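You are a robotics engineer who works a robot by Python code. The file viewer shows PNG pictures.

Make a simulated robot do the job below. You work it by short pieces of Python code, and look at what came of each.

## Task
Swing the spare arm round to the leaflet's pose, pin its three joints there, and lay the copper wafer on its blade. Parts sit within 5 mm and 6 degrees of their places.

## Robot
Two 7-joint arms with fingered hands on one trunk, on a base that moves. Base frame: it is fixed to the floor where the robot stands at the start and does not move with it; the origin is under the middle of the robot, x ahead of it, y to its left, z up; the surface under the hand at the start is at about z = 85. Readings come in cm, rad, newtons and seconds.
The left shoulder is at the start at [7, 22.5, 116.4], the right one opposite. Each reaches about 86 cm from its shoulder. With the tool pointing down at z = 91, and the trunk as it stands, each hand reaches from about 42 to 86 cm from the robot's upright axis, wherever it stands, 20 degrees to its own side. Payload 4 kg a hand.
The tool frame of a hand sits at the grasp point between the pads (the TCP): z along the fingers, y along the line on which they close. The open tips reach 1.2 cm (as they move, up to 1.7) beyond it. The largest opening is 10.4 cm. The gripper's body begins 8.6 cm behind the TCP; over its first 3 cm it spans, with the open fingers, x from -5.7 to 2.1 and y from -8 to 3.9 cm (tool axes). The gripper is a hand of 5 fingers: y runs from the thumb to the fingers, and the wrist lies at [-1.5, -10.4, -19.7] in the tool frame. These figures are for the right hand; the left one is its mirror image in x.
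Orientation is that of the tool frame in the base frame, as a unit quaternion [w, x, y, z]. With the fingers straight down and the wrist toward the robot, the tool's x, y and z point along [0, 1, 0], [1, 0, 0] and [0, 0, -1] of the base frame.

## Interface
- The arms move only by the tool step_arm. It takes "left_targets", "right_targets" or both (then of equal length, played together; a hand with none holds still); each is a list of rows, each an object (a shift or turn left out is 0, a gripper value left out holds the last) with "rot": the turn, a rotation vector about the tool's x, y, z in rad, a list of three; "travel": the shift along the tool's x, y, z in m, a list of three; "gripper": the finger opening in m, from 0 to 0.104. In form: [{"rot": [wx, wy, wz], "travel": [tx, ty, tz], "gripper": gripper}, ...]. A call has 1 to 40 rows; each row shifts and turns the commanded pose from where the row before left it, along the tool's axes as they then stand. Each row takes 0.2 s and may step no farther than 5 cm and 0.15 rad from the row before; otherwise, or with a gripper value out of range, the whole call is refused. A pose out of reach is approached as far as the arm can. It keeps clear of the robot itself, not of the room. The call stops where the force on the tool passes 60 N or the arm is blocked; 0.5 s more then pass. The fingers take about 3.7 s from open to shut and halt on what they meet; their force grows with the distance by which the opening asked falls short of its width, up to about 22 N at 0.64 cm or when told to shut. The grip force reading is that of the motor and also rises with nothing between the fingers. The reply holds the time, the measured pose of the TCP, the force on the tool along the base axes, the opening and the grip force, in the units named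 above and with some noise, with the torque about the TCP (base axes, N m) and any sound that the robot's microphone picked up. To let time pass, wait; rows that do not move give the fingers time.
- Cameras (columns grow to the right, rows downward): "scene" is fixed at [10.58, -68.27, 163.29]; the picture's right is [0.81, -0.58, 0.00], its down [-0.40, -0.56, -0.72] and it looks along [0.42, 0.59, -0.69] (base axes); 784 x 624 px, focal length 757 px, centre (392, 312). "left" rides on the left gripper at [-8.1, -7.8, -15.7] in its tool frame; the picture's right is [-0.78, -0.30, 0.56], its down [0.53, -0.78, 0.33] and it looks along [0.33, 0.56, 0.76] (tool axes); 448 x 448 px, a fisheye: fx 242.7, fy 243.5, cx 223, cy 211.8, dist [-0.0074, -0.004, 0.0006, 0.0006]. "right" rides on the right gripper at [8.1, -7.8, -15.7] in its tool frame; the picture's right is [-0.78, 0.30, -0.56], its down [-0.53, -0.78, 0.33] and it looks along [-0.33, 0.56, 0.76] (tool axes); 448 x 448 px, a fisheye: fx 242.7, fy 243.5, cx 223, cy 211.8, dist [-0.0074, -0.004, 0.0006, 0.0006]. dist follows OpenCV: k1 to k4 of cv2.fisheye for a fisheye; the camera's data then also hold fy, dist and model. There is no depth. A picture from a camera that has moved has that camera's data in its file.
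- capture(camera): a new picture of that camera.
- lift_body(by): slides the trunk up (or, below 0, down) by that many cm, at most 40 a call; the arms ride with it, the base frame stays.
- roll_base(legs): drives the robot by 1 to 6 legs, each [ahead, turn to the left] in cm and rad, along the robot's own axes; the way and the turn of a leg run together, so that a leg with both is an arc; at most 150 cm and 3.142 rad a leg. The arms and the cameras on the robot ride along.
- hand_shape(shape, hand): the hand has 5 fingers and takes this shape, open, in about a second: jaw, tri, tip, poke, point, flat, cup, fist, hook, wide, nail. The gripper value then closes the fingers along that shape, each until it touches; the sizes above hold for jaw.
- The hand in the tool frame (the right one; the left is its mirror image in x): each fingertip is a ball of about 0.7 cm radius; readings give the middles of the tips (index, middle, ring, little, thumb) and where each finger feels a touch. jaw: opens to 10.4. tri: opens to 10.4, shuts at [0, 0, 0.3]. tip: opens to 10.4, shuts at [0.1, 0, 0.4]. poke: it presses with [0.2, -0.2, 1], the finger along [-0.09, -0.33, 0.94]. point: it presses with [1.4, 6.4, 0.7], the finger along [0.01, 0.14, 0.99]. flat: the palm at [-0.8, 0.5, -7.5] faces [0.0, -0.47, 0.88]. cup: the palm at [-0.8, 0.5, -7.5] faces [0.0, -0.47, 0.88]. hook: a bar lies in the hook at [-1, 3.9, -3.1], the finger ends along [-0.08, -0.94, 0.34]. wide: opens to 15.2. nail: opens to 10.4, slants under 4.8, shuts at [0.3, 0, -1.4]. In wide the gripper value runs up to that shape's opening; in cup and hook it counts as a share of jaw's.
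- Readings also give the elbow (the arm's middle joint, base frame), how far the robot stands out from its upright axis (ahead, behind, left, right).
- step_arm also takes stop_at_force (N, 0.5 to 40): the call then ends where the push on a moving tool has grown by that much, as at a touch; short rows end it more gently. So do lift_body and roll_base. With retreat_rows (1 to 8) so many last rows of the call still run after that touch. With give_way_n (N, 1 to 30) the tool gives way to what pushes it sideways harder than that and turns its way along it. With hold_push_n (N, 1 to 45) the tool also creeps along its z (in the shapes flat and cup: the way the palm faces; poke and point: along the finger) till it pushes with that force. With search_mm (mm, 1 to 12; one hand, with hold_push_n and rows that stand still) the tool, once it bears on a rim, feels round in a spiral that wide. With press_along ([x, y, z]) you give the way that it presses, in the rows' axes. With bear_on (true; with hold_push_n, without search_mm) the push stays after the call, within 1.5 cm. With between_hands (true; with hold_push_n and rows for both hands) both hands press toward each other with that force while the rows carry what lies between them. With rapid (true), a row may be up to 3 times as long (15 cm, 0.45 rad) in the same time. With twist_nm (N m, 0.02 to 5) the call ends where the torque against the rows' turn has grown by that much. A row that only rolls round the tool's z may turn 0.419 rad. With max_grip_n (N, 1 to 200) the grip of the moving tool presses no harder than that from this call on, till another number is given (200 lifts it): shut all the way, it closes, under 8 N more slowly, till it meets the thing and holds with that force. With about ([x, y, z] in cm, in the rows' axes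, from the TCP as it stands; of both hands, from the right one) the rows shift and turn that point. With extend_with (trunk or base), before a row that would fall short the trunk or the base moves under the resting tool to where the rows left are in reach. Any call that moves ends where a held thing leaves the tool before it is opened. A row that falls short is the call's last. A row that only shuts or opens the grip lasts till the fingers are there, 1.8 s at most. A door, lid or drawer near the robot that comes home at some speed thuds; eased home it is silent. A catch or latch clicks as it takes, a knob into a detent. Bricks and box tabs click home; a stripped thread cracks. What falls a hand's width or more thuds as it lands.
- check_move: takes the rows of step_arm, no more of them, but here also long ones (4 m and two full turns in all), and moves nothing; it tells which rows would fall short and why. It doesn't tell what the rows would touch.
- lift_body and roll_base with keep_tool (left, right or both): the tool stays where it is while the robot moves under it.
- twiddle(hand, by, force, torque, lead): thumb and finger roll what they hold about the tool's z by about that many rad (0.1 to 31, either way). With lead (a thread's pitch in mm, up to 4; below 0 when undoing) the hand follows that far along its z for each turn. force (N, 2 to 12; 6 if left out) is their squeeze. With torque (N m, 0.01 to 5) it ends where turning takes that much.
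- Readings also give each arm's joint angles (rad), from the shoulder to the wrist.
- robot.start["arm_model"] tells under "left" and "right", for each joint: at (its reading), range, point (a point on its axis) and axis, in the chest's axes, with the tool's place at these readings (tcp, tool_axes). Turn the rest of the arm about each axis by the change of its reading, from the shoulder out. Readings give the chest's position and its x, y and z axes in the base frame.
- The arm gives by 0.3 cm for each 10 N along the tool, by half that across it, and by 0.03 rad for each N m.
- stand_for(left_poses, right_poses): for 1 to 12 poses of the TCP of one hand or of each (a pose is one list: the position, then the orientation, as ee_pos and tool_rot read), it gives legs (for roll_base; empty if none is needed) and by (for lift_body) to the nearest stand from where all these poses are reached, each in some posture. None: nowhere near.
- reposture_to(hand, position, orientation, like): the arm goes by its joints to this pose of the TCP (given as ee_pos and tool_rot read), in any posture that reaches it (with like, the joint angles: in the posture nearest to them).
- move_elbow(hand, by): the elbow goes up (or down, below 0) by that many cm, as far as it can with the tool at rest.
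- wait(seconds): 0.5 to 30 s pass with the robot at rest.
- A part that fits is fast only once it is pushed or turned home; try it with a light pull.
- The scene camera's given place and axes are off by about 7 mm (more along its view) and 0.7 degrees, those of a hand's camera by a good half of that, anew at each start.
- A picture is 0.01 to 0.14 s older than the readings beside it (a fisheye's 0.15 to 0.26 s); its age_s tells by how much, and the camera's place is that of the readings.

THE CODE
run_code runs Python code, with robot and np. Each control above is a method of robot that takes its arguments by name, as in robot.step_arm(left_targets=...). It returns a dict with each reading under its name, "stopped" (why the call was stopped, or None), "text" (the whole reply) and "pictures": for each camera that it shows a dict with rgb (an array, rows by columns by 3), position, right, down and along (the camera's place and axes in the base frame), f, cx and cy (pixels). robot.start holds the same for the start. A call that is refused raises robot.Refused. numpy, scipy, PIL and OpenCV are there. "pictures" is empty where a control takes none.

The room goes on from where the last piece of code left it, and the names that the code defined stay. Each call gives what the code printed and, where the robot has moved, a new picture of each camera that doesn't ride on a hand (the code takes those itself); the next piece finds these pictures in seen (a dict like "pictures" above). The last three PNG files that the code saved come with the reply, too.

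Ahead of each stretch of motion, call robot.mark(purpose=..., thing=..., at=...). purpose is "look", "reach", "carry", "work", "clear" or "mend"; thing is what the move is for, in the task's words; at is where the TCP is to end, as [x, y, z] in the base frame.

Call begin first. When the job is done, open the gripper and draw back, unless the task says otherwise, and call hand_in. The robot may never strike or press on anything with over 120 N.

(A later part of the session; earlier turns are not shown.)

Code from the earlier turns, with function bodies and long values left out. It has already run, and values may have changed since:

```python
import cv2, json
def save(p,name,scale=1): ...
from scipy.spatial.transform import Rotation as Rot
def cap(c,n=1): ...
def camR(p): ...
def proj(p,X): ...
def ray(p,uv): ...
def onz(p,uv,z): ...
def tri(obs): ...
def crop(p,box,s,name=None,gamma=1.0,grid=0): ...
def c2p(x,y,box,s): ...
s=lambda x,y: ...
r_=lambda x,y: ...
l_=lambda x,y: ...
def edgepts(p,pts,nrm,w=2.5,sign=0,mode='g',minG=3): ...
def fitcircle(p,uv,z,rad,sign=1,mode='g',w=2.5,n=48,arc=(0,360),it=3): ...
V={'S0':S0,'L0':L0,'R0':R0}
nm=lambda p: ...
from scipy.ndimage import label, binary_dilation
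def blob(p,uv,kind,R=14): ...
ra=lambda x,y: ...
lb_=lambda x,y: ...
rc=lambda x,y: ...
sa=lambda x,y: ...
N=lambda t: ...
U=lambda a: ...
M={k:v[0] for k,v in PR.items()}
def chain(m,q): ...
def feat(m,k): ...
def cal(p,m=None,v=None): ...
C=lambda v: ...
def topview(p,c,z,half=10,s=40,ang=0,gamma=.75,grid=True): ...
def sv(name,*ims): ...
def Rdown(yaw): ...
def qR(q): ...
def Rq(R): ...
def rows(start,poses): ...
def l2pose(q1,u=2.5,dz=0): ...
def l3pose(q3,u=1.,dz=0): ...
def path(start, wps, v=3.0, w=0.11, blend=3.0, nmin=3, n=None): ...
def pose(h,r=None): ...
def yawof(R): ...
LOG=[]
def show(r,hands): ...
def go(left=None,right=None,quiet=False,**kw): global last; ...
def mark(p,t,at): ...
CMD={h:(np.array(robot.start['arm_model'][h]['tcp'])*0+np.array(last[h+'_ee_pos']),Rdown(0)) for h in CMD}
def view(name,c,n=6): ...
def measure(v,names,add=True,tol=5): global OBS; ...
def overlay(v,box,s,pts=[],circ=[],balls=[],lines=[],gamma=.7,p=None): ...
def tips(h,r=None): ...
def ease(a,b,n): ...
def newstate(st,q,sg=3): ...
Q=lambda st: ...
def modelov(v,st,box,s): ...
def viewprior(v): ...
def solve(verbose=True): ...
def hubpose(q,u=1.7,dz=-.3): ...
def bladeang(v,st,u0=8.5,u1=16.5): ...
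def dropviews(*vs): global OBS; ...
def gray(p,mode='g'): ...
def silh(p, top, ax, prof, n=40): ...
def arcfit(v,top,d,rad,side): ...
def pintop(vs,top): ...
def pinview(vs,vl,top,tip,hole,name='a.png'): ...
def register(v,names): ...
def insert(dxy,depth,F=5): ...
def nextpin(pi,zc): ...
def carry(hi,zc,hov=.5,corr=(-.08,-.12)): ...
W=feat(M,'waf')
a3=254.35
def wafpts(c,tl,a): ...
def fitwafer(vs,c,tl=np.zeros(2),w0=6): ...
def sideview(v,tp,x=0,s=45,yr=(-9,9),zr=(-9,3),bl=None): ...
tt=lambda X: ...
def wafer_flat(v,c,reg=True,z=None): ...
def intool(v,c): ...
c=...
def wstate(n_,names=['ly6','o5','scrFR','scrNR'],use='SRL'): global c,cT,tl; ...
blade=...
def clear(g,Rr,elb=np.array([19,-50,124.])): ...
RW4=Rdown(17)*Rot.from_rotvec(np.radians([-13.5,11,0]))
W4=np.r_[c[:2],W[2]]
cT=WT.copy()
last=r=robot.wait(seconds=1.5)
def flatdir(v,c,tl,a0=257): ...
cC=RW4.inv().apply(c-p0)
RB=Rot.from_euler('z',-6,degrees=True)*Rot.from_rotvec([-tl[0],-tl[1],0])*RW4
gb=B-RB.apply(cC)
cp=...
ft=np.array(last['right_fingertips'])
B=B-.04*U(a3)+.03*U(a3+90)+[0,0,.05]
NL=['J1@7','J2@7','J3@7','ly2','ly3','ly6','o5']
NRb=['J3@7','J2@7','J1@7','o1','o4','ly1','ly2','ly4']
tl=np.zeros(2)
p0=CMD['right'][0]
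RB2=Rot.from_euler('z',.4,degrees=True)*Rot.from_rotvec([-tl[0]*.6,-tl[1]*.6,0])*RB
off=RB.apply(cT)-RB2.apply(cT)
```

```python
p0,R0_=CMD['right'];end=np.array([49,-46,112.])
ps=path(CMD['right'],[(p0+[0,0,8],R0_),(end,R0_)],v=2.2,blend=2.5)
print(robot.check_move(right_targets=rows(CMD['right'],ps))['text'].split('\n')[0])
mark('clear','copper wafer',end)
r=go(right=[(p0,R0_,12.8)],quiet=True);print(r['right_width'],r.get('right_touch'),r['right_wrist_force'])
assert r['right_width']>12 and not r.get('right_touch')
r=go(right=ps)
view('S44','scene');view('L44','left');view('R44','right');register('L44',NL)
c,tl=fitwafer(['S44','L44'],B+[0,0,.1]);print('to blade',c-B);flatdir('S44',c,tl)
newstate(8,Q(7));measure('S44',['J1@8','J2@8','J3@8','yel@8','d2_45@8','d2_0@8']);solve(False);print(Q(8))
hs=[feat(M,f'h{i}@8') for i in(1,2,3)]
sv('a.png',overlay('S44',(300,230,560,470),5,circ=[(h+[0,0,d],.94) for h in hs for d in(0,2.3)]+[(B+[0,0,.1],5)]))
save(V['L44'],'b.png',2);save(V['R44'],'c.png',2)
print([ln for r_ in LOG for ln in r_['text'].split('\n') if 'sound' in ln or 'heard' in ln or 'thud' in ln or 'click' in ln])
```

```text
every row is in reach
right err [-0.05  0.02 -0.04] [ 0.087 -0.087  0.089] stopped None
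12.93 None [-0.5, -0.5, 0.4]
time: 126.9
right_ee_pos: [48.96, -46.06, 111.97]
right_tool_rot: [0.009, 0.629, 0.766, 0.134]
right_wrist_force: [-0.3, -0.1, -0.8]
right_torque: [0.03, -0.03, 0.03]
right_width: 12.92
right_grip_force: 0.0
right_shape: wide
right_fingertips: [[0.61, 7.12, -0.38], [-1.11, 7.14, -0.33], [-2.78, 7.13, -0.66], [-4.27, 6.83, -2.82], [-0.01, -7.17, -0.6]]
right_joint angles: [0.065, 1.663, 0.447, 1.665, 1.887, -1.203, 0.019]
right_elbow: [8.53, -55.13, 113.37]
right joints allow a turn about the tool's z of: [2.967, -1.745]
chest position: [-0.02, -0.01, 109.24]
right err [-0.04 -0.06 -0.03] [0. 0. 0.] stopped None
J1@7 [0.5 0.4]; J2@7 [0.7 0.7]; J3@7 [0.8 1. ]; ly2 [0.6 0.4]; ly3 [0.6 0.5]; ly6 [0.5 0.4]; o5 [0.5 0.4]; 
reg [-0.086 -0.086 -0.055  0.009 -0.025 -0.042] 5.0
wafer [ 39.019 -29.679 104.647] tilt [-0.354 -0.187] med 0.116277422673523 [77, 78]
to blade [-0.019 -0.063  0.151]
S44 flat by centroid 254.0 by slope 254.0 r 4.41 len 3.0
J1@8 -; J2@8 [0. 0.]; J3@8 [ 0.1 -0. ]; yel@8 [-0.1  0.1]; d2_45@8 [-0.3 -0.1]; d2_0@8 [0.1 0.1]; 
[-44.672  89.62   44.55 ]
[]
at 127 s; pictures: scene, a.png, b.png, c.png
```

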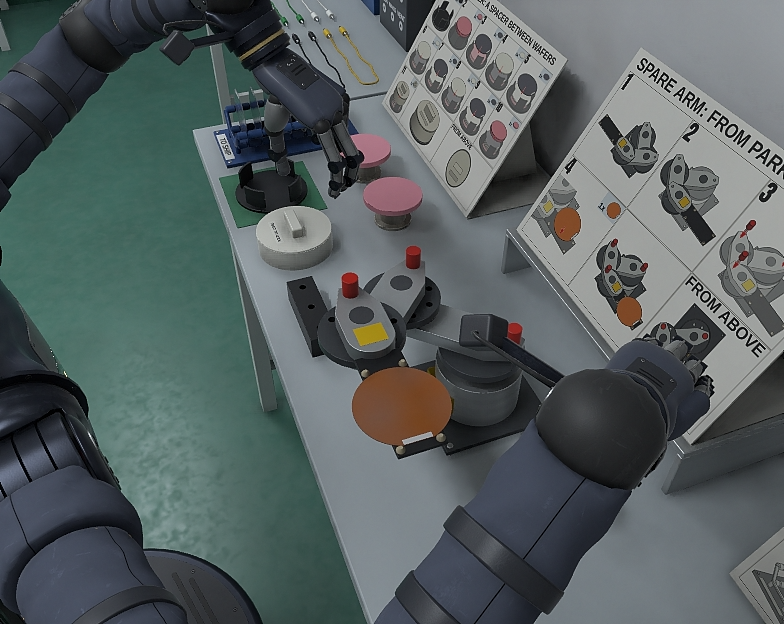

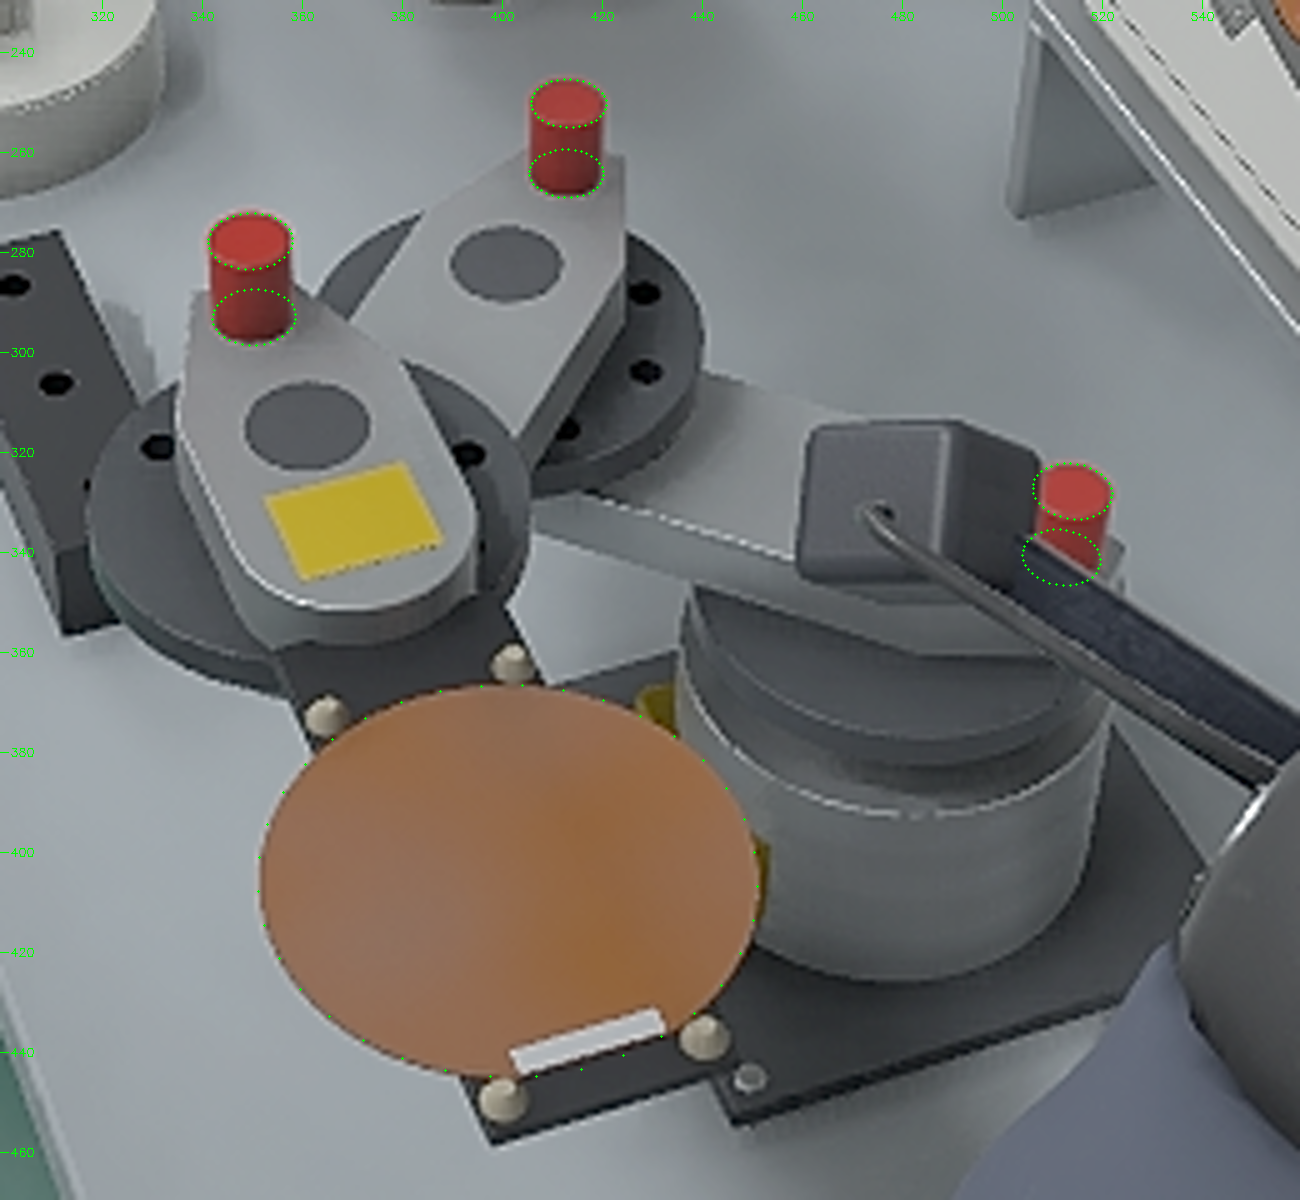

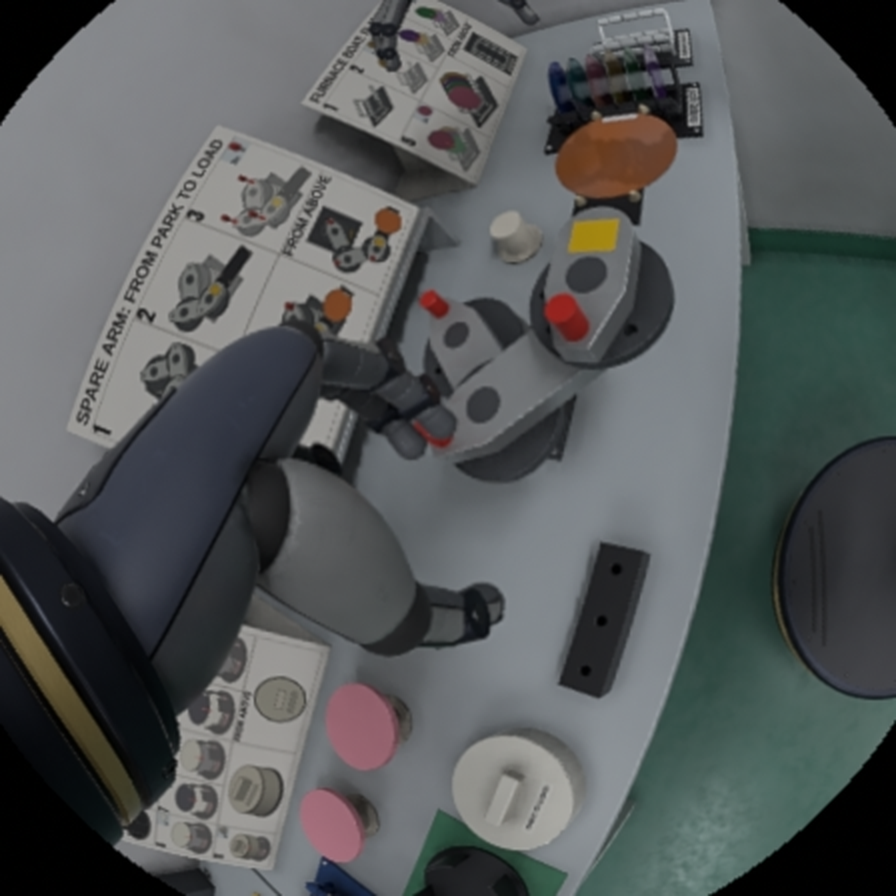

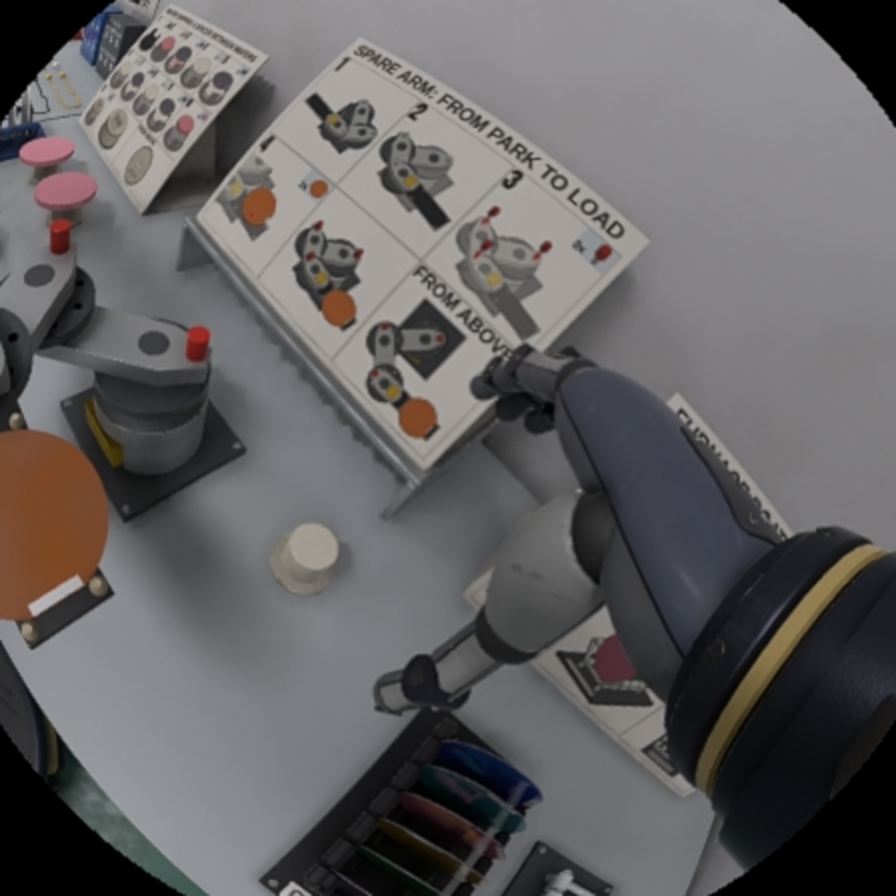

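Request:
hand_in()

```text
Handed in.
```

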